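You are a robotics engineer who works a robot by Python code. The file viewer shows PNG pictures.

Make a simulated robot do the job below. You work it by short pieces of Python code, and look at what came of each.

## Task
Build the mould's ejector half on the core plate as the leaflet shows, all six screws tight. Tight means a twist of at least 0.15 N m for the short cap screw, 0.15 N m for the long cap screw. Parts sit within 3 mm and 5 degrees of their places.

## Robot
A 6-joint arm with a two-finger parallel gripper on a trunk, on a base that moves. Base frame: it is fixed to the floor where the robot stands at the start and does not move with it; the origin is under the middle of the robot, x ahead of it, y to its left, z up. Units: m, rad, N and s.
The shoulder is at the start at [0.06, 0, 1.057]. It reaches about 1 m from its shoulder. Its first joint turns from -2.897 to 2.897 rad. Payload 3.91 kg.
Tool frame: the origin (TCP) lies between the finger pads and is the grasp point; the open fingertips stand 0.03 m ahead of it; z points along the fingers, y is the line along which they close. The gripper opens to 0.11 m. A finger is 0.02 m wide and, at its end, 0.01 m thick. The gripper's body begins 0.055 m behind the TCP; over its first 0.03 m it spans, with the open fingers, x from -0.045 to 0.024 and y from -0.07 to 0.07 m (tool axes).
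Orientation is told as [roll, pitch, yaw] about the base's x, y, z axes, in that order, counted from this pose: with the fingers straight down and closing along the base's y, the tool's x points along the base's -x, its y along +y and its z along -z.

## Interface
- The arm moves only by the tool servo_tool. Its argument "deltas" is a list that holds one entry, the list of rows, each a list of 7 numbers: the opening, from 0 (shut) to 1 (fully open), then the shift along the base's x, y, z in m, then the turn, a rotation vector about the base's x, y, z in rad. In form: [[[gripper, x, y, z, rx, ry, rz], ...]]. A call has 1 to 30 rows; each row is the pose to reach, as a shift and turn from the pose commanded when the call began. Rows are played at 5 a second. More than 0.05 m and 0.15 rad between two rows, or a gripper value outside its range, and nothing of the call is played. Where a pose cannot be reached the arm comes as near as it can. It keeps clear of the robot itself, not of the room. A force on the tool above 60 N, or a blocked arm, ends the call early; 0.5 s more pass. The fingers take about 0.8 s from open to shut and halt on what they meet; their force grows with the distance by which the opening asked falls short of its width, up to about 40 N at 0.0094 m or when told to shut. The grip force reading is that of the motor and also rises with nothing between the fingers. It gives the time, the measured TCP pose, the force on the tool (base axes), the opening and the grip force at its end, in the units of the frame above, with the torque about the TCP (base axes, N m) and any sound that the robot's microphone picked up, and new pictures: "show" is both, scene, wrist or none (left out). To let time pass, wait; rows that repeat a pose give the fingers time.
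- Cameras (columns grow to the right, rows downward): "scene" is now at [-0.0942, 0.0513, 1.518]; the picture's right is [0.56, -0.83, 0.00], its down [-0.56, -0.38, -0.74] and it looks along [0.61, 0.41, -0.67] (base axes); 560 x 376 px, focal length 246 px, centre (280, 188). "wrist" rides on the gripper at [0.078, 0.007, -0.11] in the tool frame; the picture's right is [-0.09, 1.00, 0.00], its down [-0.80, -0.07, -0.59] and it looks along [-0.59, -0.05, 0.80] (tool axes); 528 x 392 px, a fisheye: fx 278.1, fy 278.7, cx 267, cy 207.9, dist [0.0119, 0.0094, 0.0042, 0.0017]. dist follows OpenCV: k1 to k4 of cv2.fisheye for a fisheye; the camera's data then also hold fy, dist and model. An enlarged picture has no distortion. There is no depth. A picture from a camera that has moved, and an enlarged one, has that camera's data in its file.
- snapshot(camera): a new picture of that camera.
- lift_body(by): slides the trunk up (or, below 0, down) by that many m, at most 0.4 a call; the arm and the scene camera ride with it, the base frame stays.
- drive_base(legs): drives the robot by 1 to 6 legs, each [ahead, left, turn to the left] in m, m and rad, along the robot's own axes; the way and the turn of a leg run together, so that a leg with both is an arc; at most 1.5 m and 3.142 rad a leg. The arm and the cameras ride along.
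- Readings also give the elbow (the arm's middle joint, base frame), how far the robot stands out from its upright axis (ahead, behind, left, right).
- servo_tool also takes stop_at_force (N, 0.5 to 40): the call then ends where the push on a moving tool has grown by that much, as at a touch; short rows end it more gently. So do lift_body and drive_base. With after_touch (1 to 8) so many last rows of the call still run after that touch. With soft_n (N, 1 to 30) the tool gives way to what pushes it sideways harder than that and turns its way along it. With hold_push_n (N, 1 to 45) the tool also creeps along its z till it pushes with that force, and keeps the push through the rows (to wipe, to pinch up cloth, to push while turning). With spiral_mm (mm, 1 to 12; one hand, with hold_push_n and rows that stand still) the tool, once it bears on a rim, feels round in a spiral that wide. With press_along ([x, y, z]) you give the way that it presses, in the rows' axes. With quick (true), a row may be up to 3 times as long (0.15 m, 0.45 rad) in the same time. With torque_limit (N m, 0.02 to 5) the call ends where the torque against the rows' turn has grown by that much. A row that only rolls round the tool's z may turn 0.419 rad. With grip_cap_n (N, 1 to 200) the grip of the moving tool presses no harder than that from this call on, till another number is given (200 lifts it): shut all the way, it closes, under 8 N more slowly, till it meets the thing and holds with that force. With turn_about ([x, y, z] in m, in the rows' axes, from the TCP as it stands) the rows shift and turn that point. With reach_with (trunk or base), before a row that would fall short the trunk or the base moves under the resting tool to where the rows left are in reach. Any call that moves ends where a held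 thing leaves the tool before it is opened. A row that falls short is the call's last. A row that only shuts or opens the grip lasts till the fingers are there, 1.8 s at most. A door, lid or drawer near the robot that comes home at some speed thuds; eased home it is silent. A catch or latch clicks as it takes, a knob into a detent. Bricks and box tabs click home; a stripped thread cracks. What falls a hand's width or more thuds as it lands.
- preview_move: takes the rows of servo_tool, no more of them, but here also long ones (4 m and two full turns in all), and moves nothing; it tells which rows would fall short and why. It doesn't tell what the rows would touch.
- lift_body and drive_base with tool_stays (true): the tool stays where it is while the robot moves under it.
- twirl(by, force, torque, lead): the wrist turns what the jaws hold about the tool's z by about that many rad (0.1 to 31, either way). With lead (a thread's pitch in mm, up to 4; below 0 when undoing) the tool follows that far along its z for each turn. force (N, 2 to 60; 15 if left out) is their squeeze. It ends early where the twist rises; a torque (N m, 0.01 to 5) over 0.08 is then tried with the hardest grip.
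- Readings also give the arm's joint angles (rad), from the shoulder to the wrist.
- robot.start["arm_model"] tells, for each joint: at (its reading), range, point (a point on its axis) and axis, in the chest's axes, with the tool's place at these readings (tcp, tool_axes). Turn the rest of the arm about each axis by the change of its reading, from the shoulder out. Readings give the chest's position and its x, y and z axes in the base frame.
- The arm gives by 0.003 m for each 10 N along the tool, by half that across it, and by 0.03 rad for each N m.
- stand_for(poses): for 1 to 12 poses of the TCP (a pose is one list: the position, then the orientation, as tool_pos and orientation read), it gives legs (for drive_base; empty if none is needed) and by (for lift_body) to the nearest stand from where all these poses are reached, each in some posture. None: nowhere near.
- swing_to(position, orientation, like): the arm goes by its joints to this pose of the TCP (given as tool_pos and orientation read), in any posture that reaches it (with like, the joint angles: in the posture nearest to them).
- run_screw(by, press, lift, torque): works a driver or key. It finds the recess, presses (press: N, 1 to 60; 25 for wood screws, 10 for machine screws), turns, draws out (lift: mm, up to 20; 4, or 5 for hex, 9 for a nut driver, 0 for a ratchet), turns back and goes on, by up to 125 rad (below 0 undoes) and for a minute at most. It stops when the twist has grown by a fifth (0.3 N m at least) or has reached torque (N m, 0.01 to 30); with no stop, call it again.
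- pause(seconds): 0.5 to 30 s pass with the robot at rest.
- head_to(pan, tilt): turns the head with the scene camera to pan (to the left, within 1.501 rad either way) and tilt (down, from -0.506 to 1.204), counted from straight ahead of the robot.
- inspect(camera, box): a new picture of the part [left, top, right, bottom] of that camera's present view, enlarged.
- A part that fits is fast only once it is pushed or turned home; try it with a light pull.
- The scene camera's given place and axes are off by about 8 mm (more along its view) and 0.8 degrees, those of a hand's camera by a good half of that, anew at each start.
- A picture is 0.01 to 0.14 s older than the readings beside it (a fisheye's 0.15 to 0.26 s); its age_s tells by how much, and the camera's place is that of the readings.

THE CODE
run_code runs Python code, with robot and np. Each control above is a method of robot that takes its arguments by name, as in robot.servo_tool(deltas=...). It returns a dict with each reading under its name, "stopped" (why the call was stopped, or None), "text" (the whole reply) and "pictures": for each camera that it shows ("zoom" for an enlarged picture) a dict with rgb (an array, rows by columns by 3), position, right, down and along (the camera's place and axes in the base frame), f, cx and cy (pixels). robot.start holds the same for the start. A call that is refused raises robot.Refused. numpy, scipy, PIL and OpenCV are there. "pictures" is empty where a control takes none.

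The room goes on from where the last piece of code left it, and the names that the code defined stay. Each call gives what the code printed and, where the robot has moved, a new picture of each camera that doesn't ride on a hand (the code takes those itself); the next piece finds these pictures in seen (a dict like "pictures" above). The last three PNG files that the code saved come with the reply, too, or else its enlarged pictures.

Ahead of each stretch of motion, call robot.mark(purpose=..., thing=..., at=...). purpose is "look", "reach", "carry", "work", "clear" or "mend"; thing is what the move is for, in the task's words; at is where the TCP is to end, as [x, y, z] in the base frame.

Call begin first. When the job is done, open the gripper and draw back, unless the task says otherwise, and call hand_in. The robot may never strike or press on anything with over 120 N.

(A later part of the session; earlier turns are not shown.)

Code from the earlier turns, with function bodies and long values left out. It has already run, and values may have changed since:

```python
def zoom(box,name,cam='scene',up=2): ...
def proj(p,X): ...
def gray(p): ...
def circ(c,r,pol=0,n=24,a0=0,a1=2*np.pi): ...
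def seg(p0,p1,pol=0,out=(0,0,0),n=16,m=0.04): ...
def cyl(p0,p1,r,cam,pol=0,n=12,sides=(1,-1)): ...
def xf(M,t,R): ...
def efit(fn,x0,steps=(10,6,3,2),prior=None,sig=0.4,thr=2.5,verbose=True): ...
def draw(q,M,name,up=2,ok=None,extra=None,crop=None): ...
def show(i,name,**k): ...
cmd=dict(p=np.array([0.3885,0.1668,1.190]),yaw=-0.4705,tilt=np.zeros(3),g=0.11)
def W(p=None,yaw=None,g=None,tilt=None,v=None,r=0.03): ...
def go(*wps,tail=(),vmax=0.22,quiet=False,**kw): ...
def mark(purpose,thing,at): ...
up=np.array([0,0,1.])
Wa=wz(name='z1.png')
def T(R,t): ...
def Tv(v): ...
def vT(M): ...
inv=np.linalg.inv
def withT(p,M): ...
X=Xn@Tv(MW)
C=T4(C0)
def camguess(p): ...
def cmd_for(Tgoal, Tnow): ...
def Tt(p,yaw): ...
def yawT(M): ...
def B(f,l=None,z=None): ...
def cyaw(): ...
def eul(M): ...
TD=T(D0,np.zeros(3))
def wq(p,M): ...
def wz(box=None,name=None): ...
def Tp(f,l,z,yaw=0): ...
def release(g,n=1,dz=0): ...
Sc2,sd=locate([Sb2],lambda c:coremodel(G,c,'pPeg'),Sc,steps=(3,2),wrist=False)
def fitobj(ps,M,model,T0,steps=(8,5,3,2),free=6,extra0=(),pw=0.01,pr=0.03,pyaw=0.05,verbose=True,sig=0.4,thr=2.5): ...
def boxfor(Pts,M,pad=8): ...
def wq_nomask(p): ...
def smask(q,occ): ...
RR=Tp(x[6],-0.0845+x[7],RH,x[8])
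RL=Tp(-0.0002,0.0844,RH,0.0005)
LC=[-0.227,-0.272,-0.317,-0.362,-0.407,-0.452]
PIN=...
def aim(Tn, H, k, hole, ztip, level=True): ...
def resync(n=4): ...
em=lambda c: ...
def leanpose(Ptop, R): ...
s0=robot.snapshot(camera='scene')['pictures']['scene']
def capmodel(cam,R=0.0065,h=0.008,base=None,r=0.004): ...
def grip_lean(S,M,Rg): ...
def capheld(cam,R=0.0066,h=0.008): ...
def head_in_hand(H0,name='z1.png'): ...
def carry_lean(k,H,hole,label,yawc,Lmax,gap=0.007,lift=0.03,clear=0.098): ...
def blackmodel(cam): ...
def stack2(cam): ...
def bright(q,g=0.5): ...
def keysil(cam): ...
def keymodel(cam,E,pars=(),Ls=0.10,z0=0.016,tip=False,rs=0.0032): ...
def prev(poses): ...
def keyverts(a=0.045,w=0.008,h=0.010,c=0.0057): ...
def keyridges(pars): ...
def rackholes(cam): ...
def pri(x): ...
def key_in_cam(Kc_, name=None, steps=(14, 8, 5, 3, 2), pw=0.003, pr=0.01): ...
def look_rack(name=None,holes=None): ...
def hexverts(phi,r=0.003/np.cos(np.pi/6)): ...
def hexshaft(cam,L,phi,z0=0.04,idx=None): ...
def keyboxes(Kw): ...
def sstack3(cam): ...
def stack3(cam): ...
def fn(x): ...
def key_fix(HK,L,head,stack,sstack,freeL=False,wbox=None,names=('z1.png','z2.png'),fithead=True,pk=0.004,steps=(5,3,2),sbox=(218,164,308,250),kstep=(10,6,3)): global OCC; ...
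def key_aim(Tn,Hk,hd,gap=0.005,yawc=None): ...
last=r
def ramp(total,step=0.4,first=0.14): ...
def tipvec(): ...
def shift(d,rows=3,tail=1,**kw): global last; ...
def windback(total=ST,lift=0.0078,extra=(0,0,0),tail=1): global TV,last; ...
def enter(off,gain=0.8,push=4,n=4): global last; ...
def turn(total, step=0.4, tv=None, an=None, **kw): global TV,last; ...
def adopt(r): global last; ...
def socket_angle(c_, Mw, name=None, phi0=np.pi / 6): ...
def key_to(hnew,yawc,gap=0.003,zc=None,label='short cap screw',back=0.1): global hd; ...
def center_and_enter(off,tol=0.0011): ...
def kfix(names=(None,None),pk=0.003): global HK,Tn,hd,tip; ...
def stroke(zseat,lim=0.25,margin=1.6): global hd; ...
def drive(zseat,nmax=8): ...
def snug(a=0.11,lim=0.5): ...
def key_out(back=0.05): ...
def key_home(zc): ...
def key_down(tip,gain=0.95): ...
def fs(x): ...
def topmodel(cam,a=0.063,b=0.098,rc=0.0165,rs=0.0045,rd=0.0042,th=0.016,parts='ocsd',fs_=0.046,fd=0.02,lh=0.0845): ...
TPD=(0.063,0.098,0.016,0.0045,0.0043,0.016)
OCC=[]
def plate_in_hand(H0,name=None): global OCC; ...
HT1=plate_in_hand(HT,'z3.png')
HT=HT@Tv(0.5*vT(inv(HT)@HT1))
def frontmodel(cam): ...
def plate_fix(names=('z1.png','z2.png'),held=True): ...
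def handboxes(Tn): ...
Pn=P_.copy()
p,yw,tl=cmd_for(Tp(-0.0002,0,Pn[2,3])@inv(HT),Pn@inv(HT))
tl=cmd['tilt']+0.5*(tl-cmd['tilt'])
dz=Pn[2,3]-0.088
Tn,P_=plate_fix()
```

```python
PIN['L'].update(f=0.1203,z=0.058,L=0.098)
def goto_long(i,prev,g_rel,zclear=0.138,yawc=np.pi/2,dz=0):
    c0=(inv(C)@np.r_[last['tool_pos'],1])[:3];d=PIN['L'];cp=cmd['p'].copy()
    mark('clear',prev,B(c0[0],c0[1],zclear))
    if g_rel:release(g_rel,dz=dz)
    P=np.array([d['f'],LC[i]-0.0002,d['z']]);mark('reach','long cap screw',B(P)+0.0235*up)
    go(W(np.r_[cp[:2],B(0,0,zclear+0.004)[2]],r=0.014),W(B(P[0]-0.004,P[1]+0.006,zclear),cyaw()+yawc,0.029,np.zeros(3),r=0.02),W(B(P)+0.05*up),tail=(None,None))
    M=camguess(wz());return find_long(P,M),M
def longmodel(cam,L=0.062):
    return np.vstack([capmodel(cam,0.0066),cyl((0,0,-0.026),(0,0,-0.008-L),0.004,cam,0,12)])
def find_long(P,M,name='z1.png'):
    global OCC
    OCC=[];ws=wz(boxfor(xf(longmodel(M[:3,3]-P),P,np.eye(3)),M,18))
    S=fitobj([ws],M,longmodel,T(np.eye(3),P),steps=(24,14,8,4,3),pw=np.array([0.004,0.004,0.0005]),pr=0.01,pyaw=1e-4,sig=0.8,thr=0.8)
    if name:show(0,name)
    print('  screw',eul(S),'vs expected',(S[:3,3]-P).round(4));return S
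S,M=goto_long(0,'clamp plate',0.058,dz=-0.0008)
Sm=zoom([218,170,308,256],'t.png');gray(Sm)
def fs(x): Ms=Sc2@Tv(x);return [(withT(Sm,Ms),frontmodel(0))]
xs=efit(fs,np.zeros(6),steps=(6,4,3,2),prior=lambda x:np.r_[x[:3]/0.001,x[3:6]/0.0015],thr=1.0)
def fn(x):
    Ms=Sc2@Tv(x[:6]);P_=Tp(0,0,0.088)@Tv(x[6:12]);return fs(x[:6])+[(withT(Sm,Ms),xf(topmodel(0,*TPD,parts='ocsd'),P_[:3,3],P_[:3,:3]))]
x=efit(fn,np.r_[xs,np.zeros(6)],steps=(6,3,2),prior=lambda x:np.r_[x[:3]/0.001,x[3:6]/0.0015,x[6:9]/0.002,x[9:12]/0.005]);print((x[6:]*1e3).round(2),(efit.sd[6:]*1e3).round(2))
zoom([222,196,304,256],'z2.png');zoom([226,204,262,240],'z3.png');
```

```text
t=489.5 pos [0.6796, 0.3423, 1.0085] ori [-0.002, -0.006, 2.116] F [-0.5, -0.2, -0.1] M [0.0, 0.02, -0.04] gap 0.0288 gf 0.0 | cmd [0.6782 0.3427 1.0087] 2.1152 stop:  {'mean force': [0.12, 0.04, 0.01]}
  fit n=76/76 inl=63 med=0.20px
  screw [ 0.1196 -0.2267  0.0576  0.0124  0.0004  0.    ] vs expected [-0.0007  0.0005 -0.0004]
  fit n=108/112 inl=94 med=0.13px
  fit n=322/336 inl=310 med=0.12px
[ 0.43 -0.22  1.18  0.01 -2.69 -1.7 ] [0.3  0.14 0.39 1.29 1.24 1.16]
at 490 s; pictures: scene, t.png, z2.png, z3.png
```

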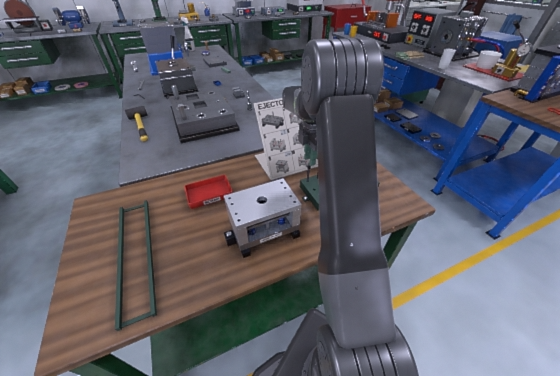

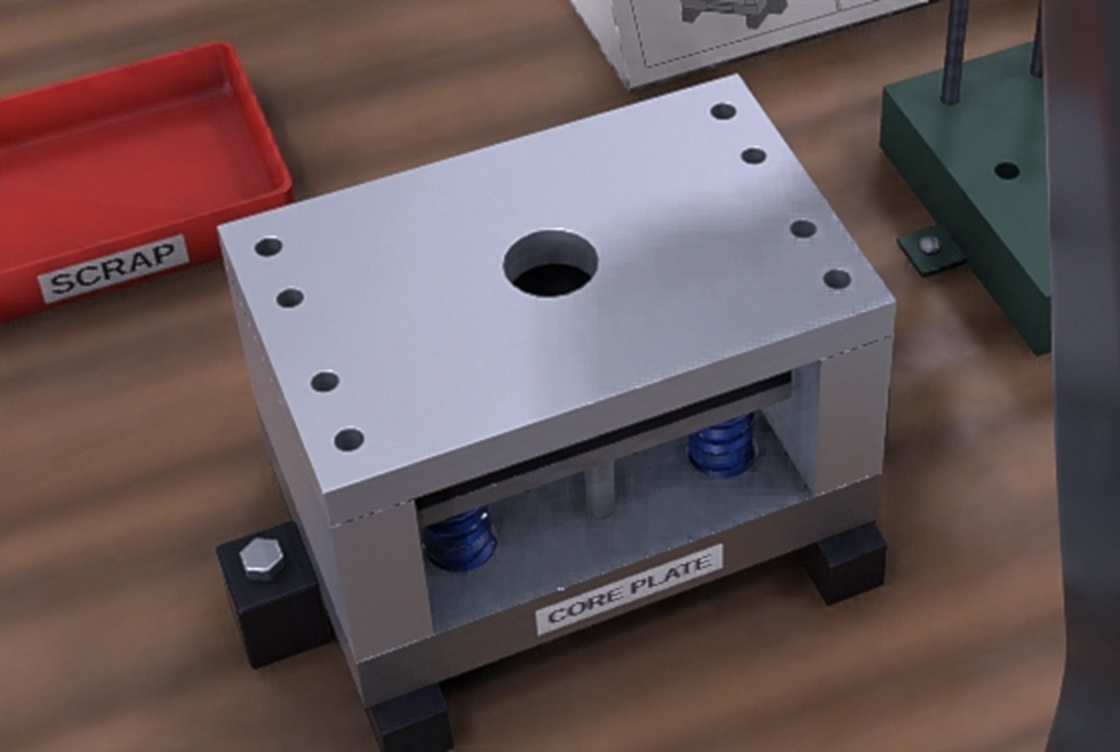

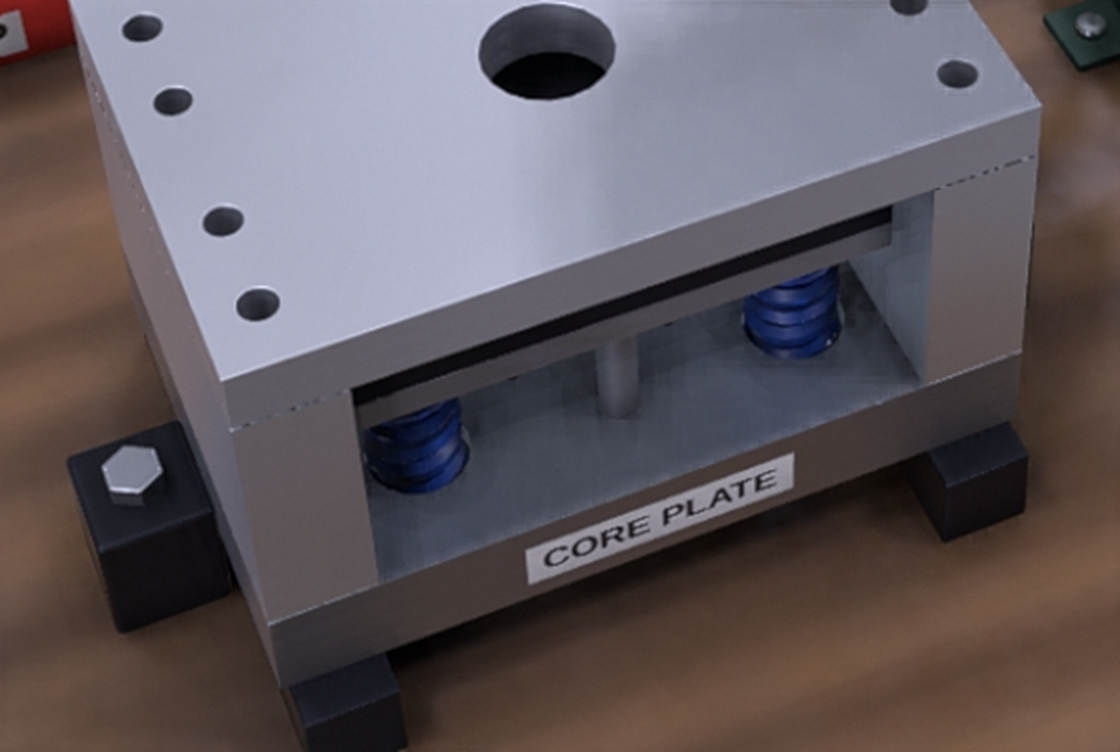

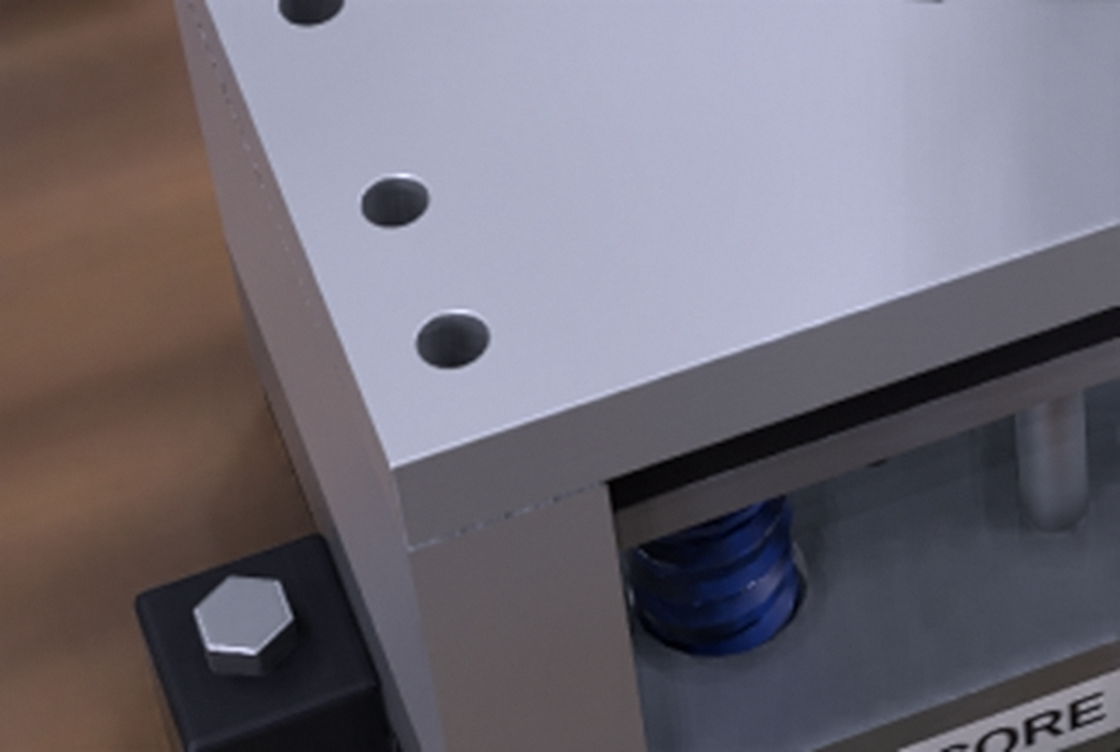

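```python
ZT=0.0887;TOP=Tp(0.0002,-0.0001,ZT,-0.0008)
HL={k:(TOP@[s*0.046,t*0.0845,0,1])[:3] for k,(s,t) in dict(FL=(1,1),NR=(-1,-1),NL=(-1,1),FR=(1,-1)).items()}
def stack4(cam): return xf(topmodel(0,*TPD,parts='ocsd'),TOP[:3,3],TOP[:3,:3])
def grip_long(S,M,dz=0.0215):
    Tnow=M@inv(X);p,yw,tl=cmd_for(Tt(S[:3,3]+dz*up,np.pi/2),Tnow)
    go(W(p+0.014*up,yw,tilt=tl),W(p,g=0.022),tail=(0.005,0.005),vmax=0.08)
    assert abs(last['finger_gap']-0.0125)<0.0016,last['finger_gap']
    Mg=camguess(wz());return X@inv(Mg)@T(np.eye(3),S[:3,3])
def long_in_hand(H0,L=None,name='z1.png',zsd=0.0004):
    def mdl(cam): return np.vstack([capheld(cam),cyl((0,0,-0.026),(0,0,-0.008-(L or 0.062)),0.004,cam,0,14)])
    cam=(inv(H0)@X)[:3,3];wi=wq_nomask(wz(boxfor(xf(mdl(cam),H0[:3,3],H0[:3,:3]),X,14)))
    H=fitobj([wi],X,mdl,H0,steps=(16,10,6,3,2),pw=np.array([0.002,0.002,zsd]),pr=0.01,pyaw=1e-4,sig=0.8,thr=0.8)
    if name:show(0,name)
    print('  head in tool',H[:3,3],'lean',H[:2,2].round(4),'from',H0[:3,3]);return H
def carry_long(H,hole,Lmax,gap=0.008,yawc=np.pi/2,lift=0.045):
    Tn=camguess(wz())@inv(X);Pg=Tp(hole[0],hole[1],hole[2]+gap+Lmax+0.008,yawT(Tn@H)+yawc-np.pi/2)
    p,yw,tl=cmd_for(Pg@inv(H),Tn);c0=cmd['p'].copy();zc=p[2]+0.012
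    mark('carry','long cap screw',B(hole[0],hole[1],hole[2]+0.038))
    go(W(c0+lift*up,v=0.08,r=0.01),W(np.r_[c0[:2],zc],r=0.055),W(np.r_[p[:2],zc],yw,tilt=tl,r=0.01),W(p+0.003*up,r=0),W(p,v=0.015),tail=(None,None))
H0=grip_long(S,M);H=long_in_hand(H0)
carry_long(H,HL['FL'],0.102,gap=0.005)
w0=wz(None,'z2.png');zoom([216,150,276,210],'z3.png');
```

```text
t=491.2 pos [0.6768, 0.3427, 0.9806] ori [0.004, 0.0, 2.116] F [-0.6, -0.3, 1.3] M [-0.02, 0.04, 0.01] gap 0.0122 gf 30.4 | cmd [0.6766 0.3436 0.9799] 2.1142 stop:  {'mean force': [-0.48, -0.32, 0.46]}
  fit n=61/62 inl=59 med=0.24px
  head in tool [0.0014 0.     0.0224] lean [0.0039 0.014 ] from [ 0.0007 -0.0008  0.0221]
t=495.6 pos [0.4532, 0.5711, 1.125] ori [0.013, 0.003, 2.116] F [0.5, -0.8, -0.3] M [-0.01, 0.0, 0.0] gap 0.0122 gf 31.1 | cmd [0.4533 0.5728 1.1263] 2.1142 stop:  {'mean force': [-0.01, -0.11, 0.04]}
at 496 s; pictures: scene, z1.png, z2.png, z3.png
```

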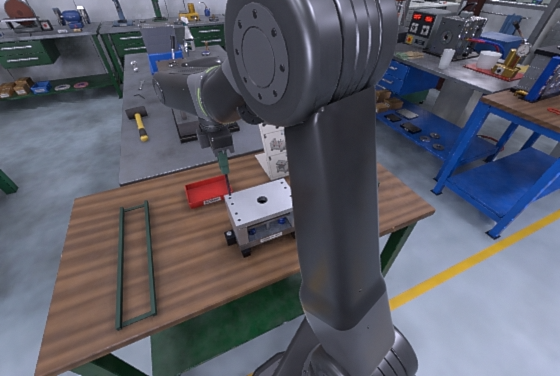

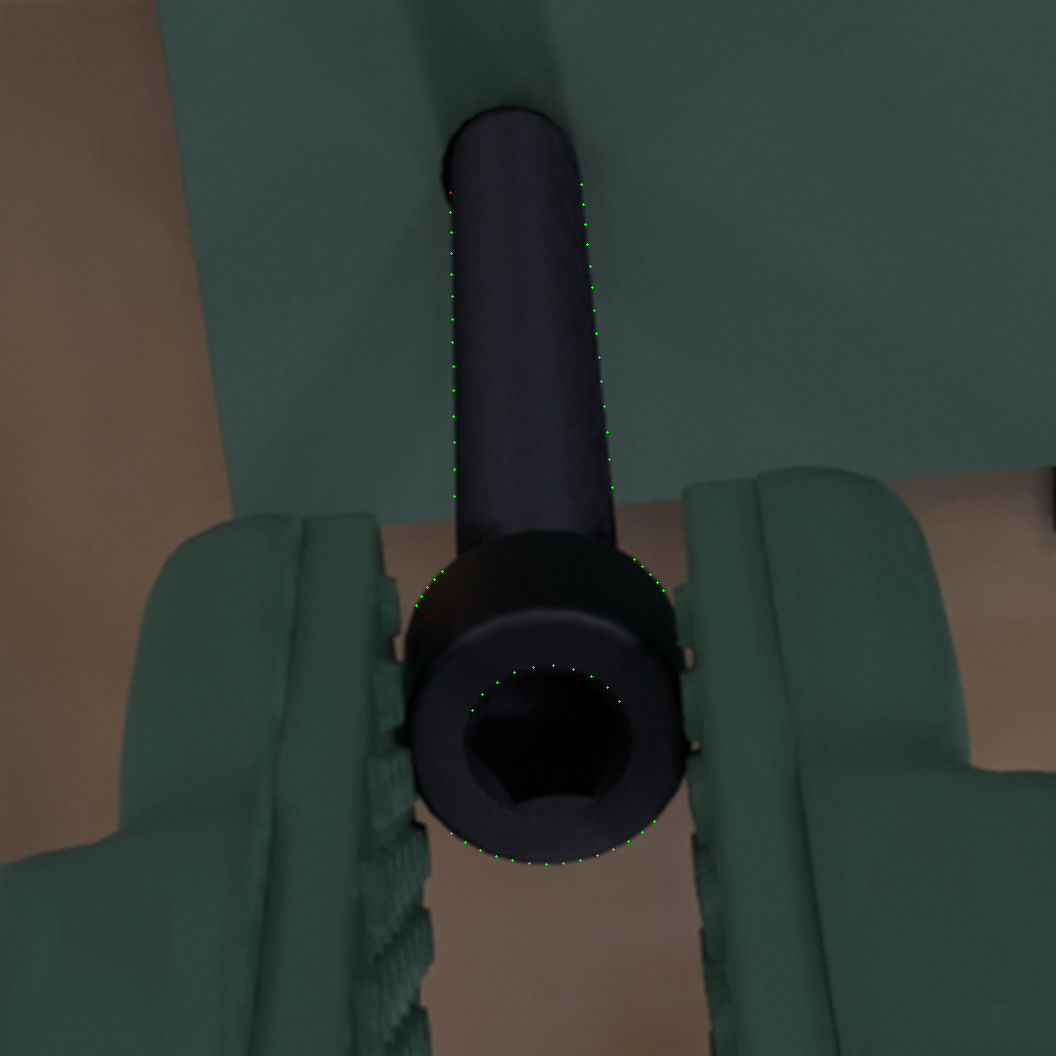

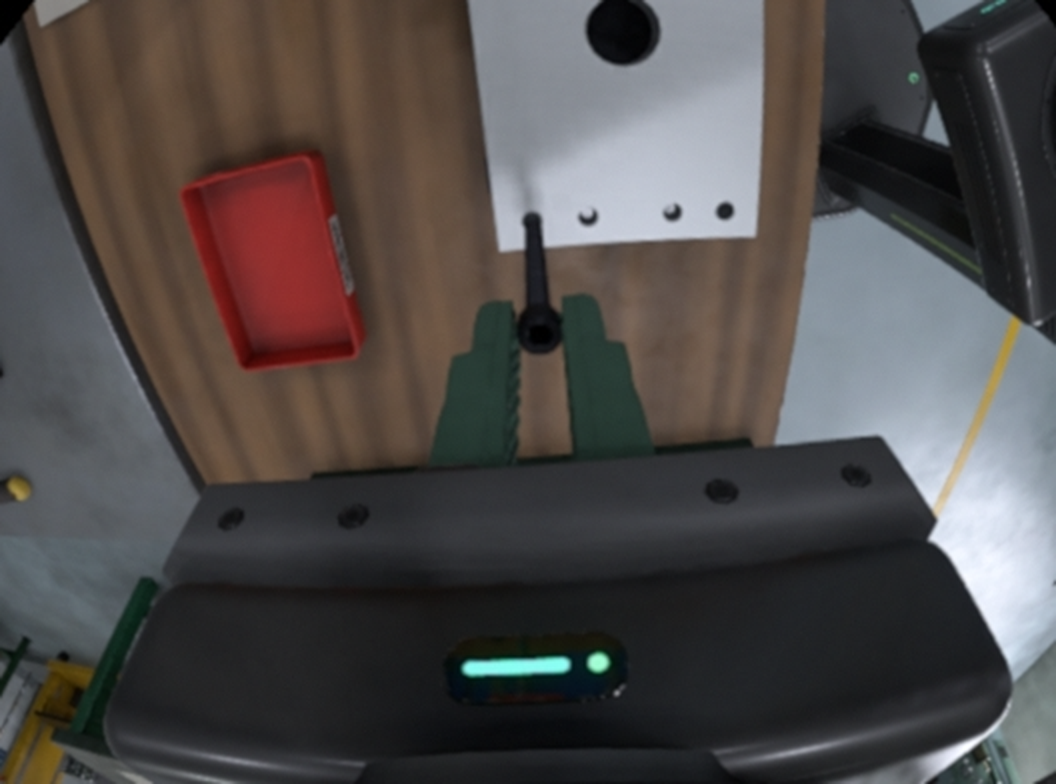

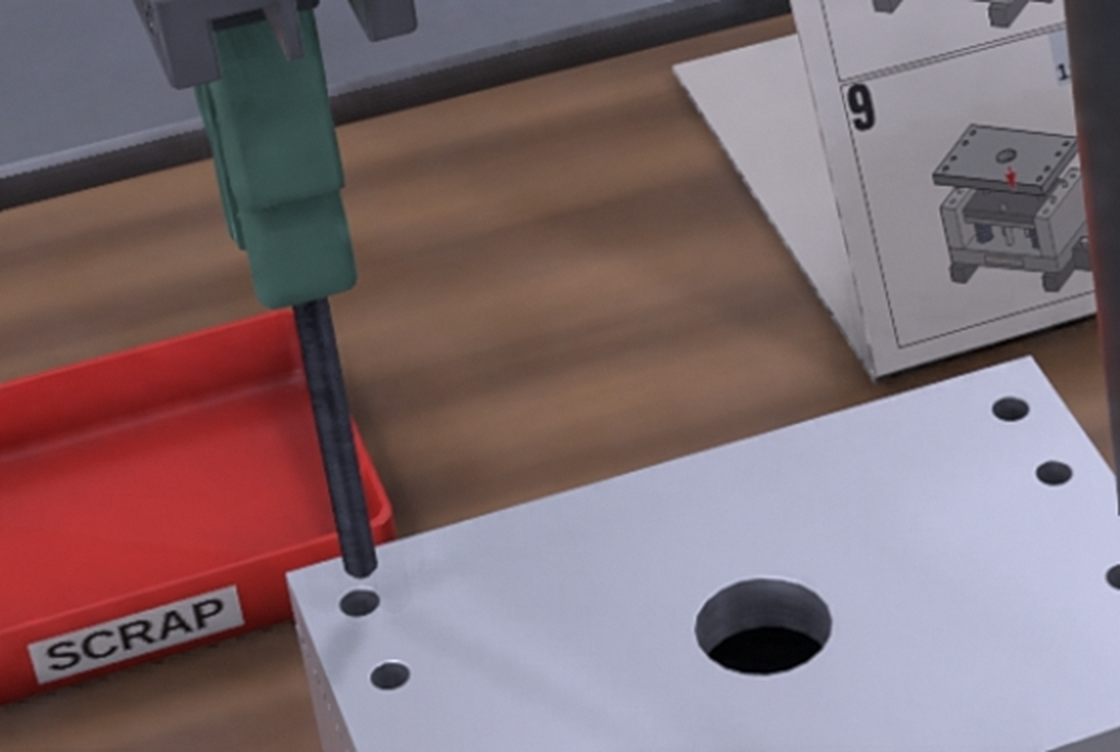

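```python
def lshaft(cam,L,z0=0.026,tip=True,n=16):
    a=np.arctan2(cam[1],cam[0]);o=[cyl((0,0,-z0),(0,0,-0.008-L+0.003),0.004,cam,0,n)]
    if tip:o.append(circ((0,0,-0.008-L),0.0032,0,8,a-0.8,a+0.8))
    return np.vstack(o)
def long_fix(H,L,freeL=False,names=(None,None),wtip=False,zmin=None):
    global OCC
    w0=wz();M0=camguess(w0);P0=M0@inv(X)@H;camw=(inv(H)@X)[:3,3]
    Lv=L if zmin is None else min(L,P0[2,3]-0.008-zmin)   # visible length
    uv=proj(withT(Wa,M0),stack4(0)[:,:3]);uv=uv[(uv[:,1]<232)&(uv[:,1]>-5)];Wb=wz(list(np.r_[np.maximum(uv.min(0)-10,0),np.minimum(uv.max(0)+10,[528,235])]))
    Wk=wq_nomask(wz(boxfor(xf(np.vstack([capheld(camw),lshaft(camw,Lv)]),H[:3,3],H[:3,:3]),X,12)))
    Sm=zoom([218,170,308,236],'t.png');gray(Sm)
    uv=proj(withT(s0,Sc2),np.array([(P0@[0,0,-0.008-Lv,1])[:3],(P0@[0,0,-0.02,1])[:3]]))
    Ss=zoom([uv[:,0].min()-7,uv[1,1]-2,uv[:,0].max()+7,uv[0,1]+7],'t.png');gray(Ss)
    scr=[(P0,(-0.007,-0.007,-0.01-Lv),(0.007,0.007,0))];OCC=list(scr);occ=scr+handboxes(M0@inv(X))
    def fw(x): Mw=M0@Tv(x);return [(wq(Wb,Mw),stack4(0))]
    xw=efit(fw,np.zeros(6),steps=(10,6,3,2),prior=lambda x:np.r_[x[:3]/0.0012,x[3:6]/0.0025],thr=1.5,verbose=False)
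    def fs(x): Ms=Sc2@Tv(x);return [(smask(withT(Sm,Ms),occ),stack4(0))]
    xs=efit(fs,np.zeros(6),steps=(8,5,3,2),prior=lambda x:np.r_[x[:3]/0.0012,x[3:6]/0.002],thr=1.5,verbose=False)
    tp=zmin is None
    def fn(x):
        Mw=M0@Tv(x[:6]);Ms=Sc2@Tv(x[6:12]);Hn=H@Tv(np.r_[x[12:17],0]);L_=x[17] if tp else Lv;Pn=Mw@inv(X)@Hn;cs=(inv(Pn)@Ms)[:3,3]
        return fw(x[:6])+fs(x[6:12])+[(withT(Wk,X),xf(np.vstack([capheld(camw),lshaft(camw,L_-(0 if wtip else 0.008),tip=wtip and tp)]),Hn[:3,3],Hn[:3,:3])),(smask(withT(Ss,Ms),handboxes(M0@inv(X))[1:2]),xf(lshaft(cs,L_,0.02,tip=tp),Pn[:3,3],Pn[:3,:3]))]
    pri=lambda x:np.r_[x[:3]/0.0012,x[3:6]/0.0025,x[6:9]/0.0012,x[9:12]/0.002,x[12:14]/0.001,x[14]/0.0004,x[15:17]/0.02,(x[17]-L)/(0.01 if freeL else 0.0001)]
    x=efit(fn,np.r_[xw,xs,np.zeros(5),L],steps=(10,6,4,3,2),prior=pri,thr=1.2)
    Tn=M0@Tv(x[:6])@inv(X);Hn=H@Tv(np.r_[x[12:17],0]);tip=(Tn@Hn@[0,0,-0.008-x[17],1])[:3]
    if names[0]:draw(bright(efit.V[2][0],0.7),efit.V[2][1],names[0],ok=efit.A[2][2])
    if names[1]:draw(bright(efit.V[3][0],0.7),efit.V[3][1],names[1],ok=efit.A[3][2])
    print('  tool',eul(Tn@TD),'head in tool',Hn[:3,3],'L',round(x[17],4),'tip',tip,'lean',(Tn@Hn)[:2,2]);long_fix.L=x[17];return Tn,Hn,tip
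Tn,Hn,tip=long_fix(H,0.096,True,names=('z1.png','z2.png'));print((tip-HL['FL'])*1e3);show(0,'z3.png')
```

```text
fit n=389/554 inl=341 med=0.18px
  tool [ 0.0462  0.0843  0.2252  0.013  -0.0027  1.5709] head in tool [ 0.0013 -0.      0.0225] L 0.0954 tip [0.0461 0.0824 0.0994] lean [-0.0016  0.0066]
[-0.1566 -1.9613 10.6671]
at 496 s; pictures: z1.png, z2.png, z3.png
```

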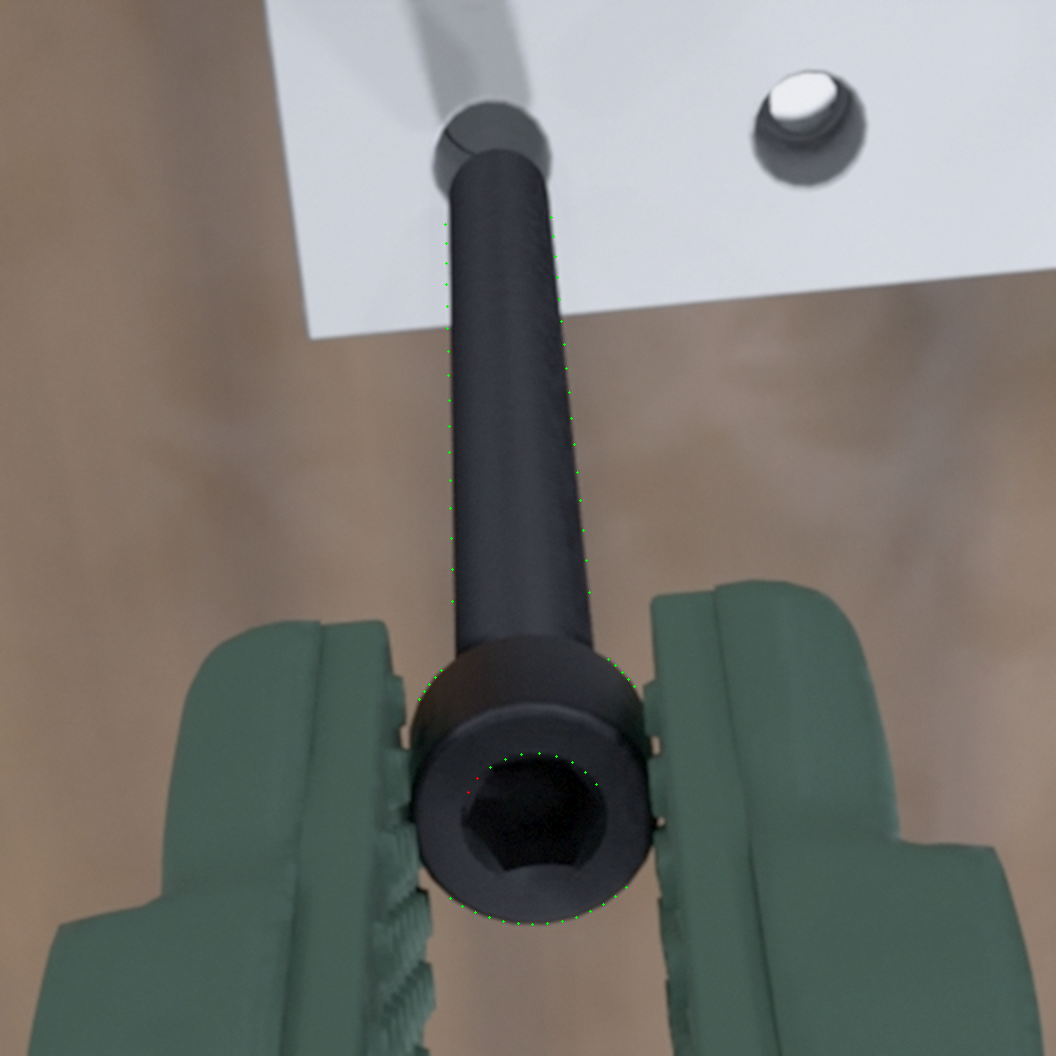

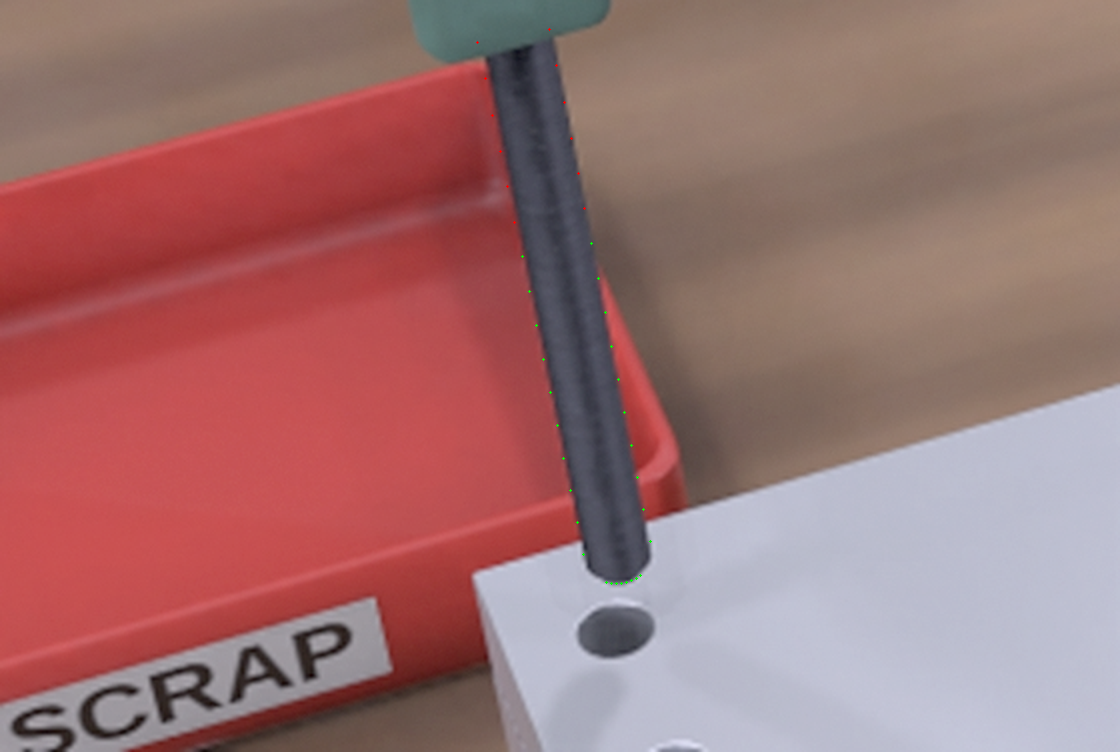

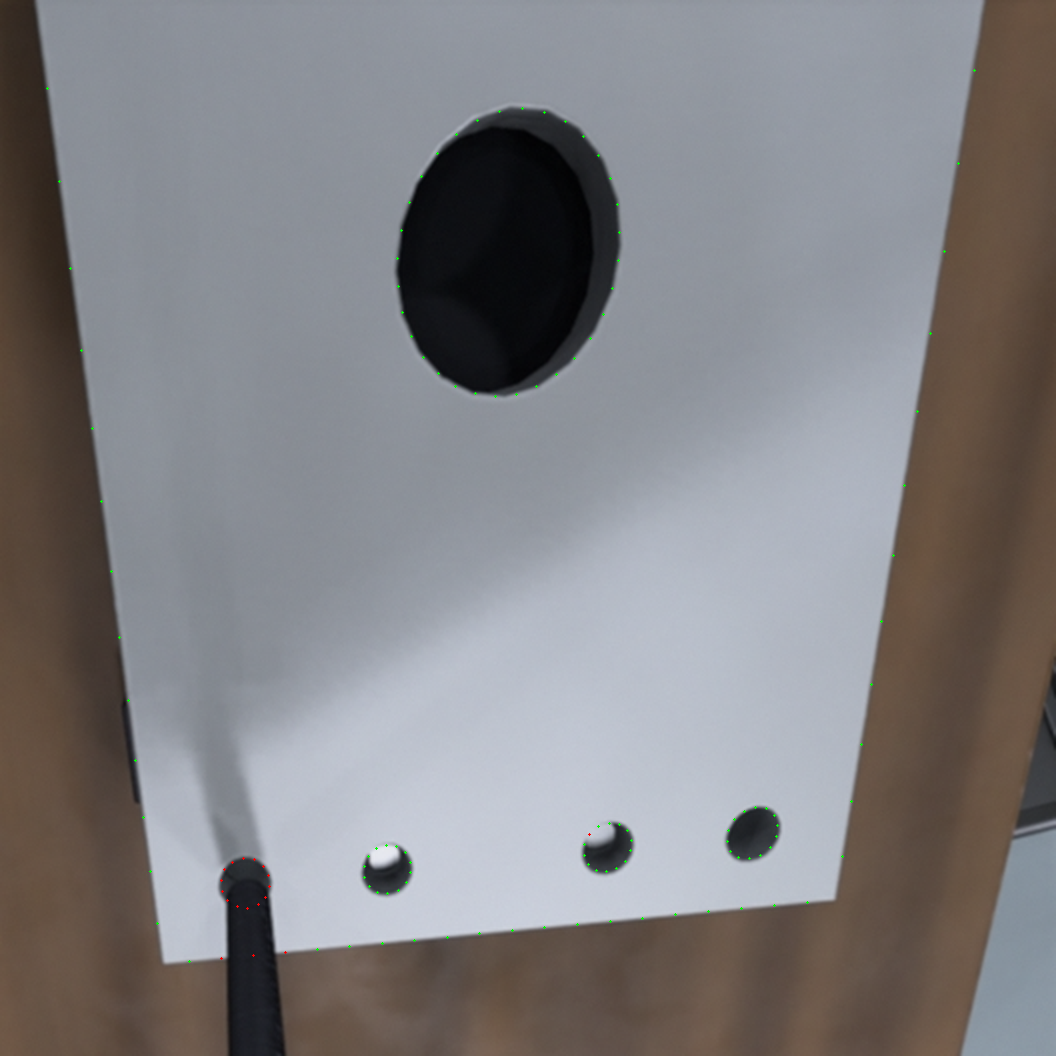

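```python
PIN['L']['L']=0.0952;LL=0.0952;H=Hn.copy();hole=HL['FL']
p,yw,tl=aim(Tn,H,'L',hole,hole[2]+0.003);p[:2]=cmd['p'][:2]+0.9*(p-cmd['p'])[:2];tl=cmd['tilt']+0.7*(tl-cmd['tilt'])
go(W(p,tilt=tl),vmax=0.02,tail=(None,None))
Tn,Hn,tip=long_fix(H,LL,names=('z1.png','z2.png'));print((tip-hole)*1e3)
```

```text
t=496.7 pos [0.4532, 0.5717, 1.1182] ori [0.013, 0.003, 2.116] F [-0.5, -0.5, -0.3] M [0.03, -0.01, 0.0] gap 0.0122 gf 31.5 | cmd [0.453  0.5739 1.1185] 2.1142 stop:  {'mean force': [-0.46, 0.22, -0.53]}
  fit n=383/554 inl=347 med=0.19px
  tool [0.0464 0.0859 0.217  0.0158 0.004  1.5717] head in tool [ 0.0012 -0.      0.0228] L 0.0952 tip [0.0459 0.0845 0.091 ] lean [0.0021 0.0012]
[-0.4094  0.1566  2.269 ]
at 497 s; pictures: scene, t.png, z1.png, z2.png
```

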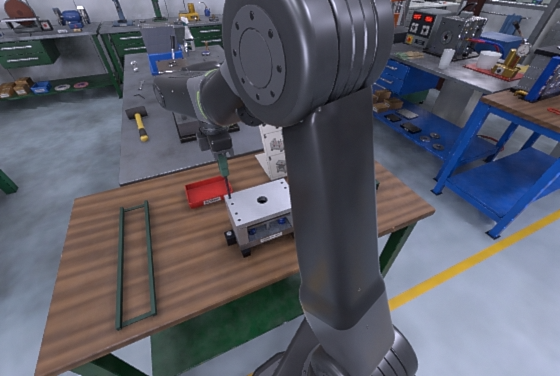

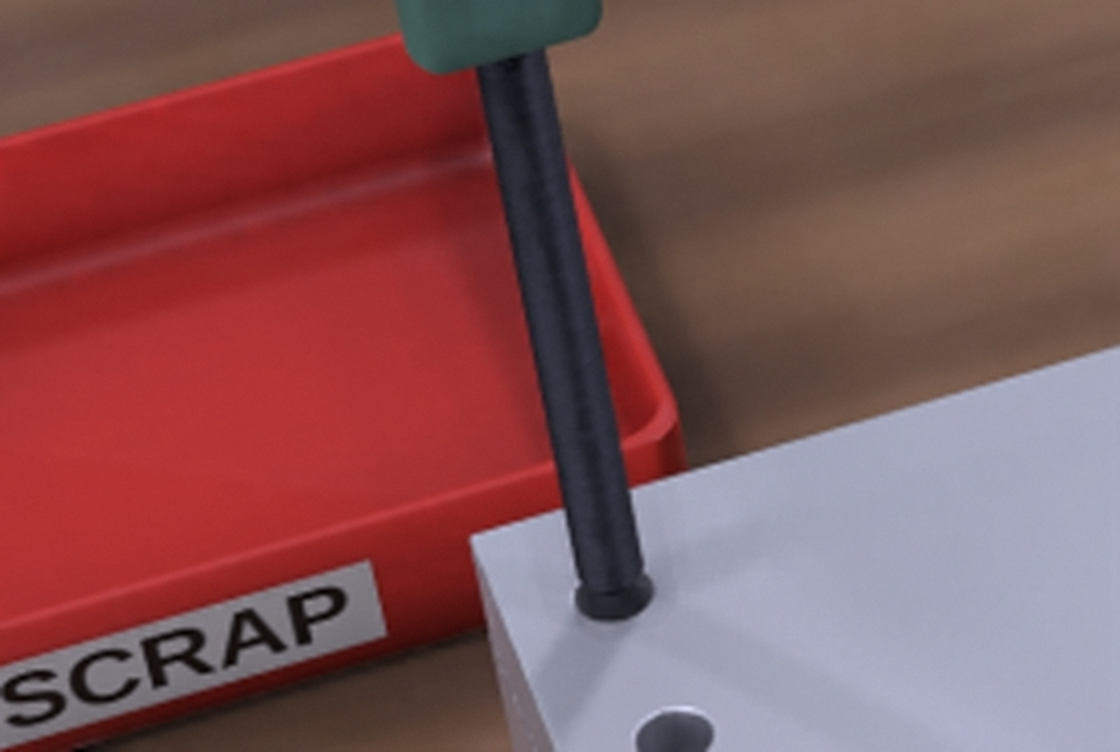

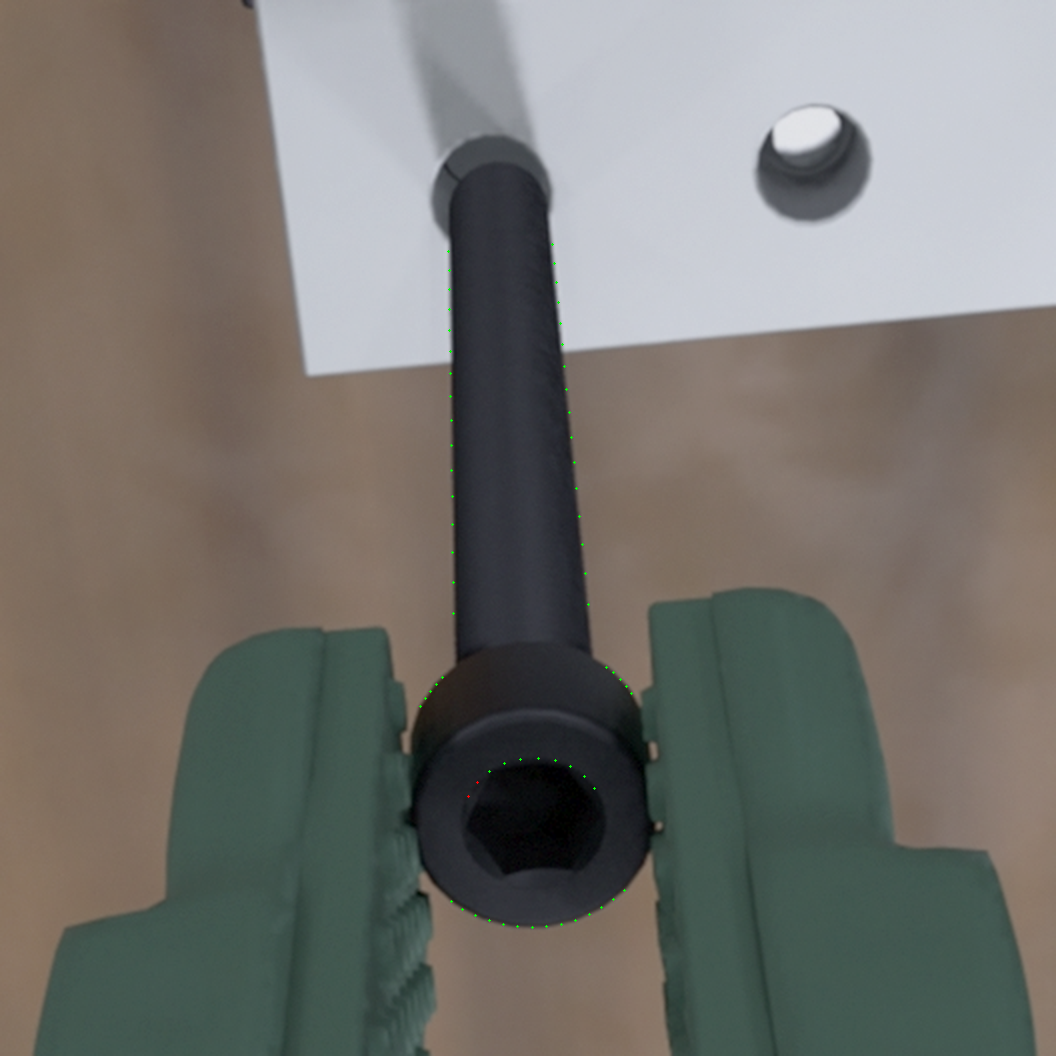

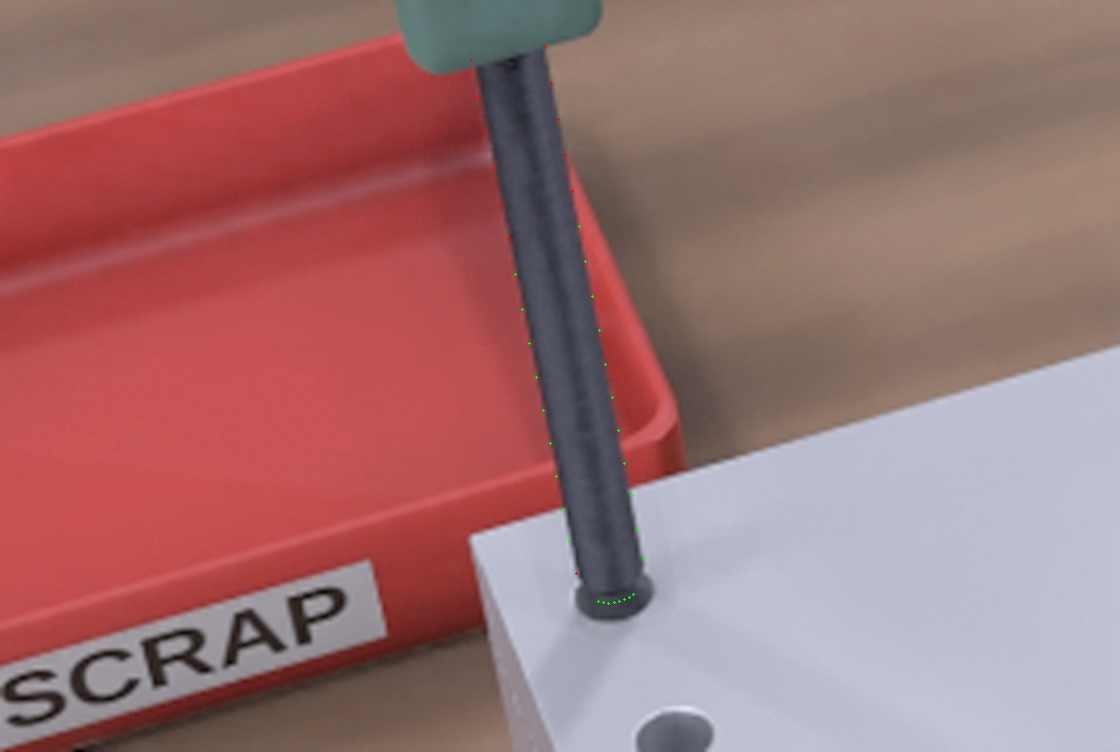

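```python
H=Hn.copy()
def long_down(Tn,tip,hole,zend=-0.0005):
    d=C[:3,:3]@np.r_[(hole-tip)[:2]*0.8,0];p=cmd['p']+d;h=tip[2]
    return go(W(p-0.0005*up,r=0,v=0.006),W(p-(h-hole[2]+0.002)*up,r=0,v=0.012),W(p-(h-0.004)*up,r=0),W(p-(h-zend)*up,v=0.01),vmax=0.0245,stop_at_force=5,tail=(None,None))
def head_fix(H,name=None,zfree=False,hole=None):
    # tool pose from the plate, head pose in the tool (only the head shows)
    global OCC
    w0=wz();M0=camguess(w0);P0=M0@inv(X)@H;OCC=[(P0,(-0.007,-0.007,-0.03),(0.007,0.007,0))]
    uv=proj(withT(Wa,M0),stack4(0)[:,:3]);uv=uv[(uv[:,1]<232)&(uv[:,1]>-5)&(uv[:,0]>0)&(uv[:,0]<528)];Wb=wz(list(np.r_[np.maximum(uv.min(0)-10,0),np.minimum(uv.max(0)+10,[528,235])]))
    def fw(x): Mw=M0@Tv(x);return [(wq(Wb,Mw),stack4(0))]
    xw=efit(fw,np.zeros(6),steps=(10,6,3,2),prior=lambda x:np.r_[x[:3]/0.0012,x[3:6]/0.002],thr=1.5,verbose=False);Mw=M0@Tv(xw);Tn=Mw@inv(X);sd=efit.sd
    if name:show(0,name)
    print('  tool',eul(Tn@TD),'sd',sd[:3].max().round(4),'vs readings',(Mw[:3,3]-M0[:3,3]).round(4));return Tn
r=long_down(Tn,tip,hole)
Tn=head_fix(H,'z1.png');H2=head_in_hand(H,'z2.png');print('head',(Tn@H2)[:3,3],hole)
zoom([222,180,246,204],'z3.png');
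```

```text
t=501.7 pos [0.4526, 0.5727, 1.0265] ori [0.014, 0.002, 2.115] F [-1.8, -0.5, -0.7] M [-0.01, 0.06, -0.03] gap 0.0122 gf 30.8 | cmd [0.4534 0.5739 1.027 ] 2.1142 stop:  {'mean force': [-2.81, -0.36, -0.8]}
  tool [0.0465 0.0859 0.125  0.0163 0.0053 1.572 ] sd 0.0002 vs readings [ 0.0003 -0.0004 -0.0007]
  fit n=33/34 inl=27 med=0.28px
  head in tool [0.0013 0.     0.0224] from [ 0.0012 -0.      0.0228]
head [0.0461 0.0845 0.1025] [0.0463 0.0844 0.0887]
at 502 s; pictures: scene, z1.png, z2.png, z3.png
```

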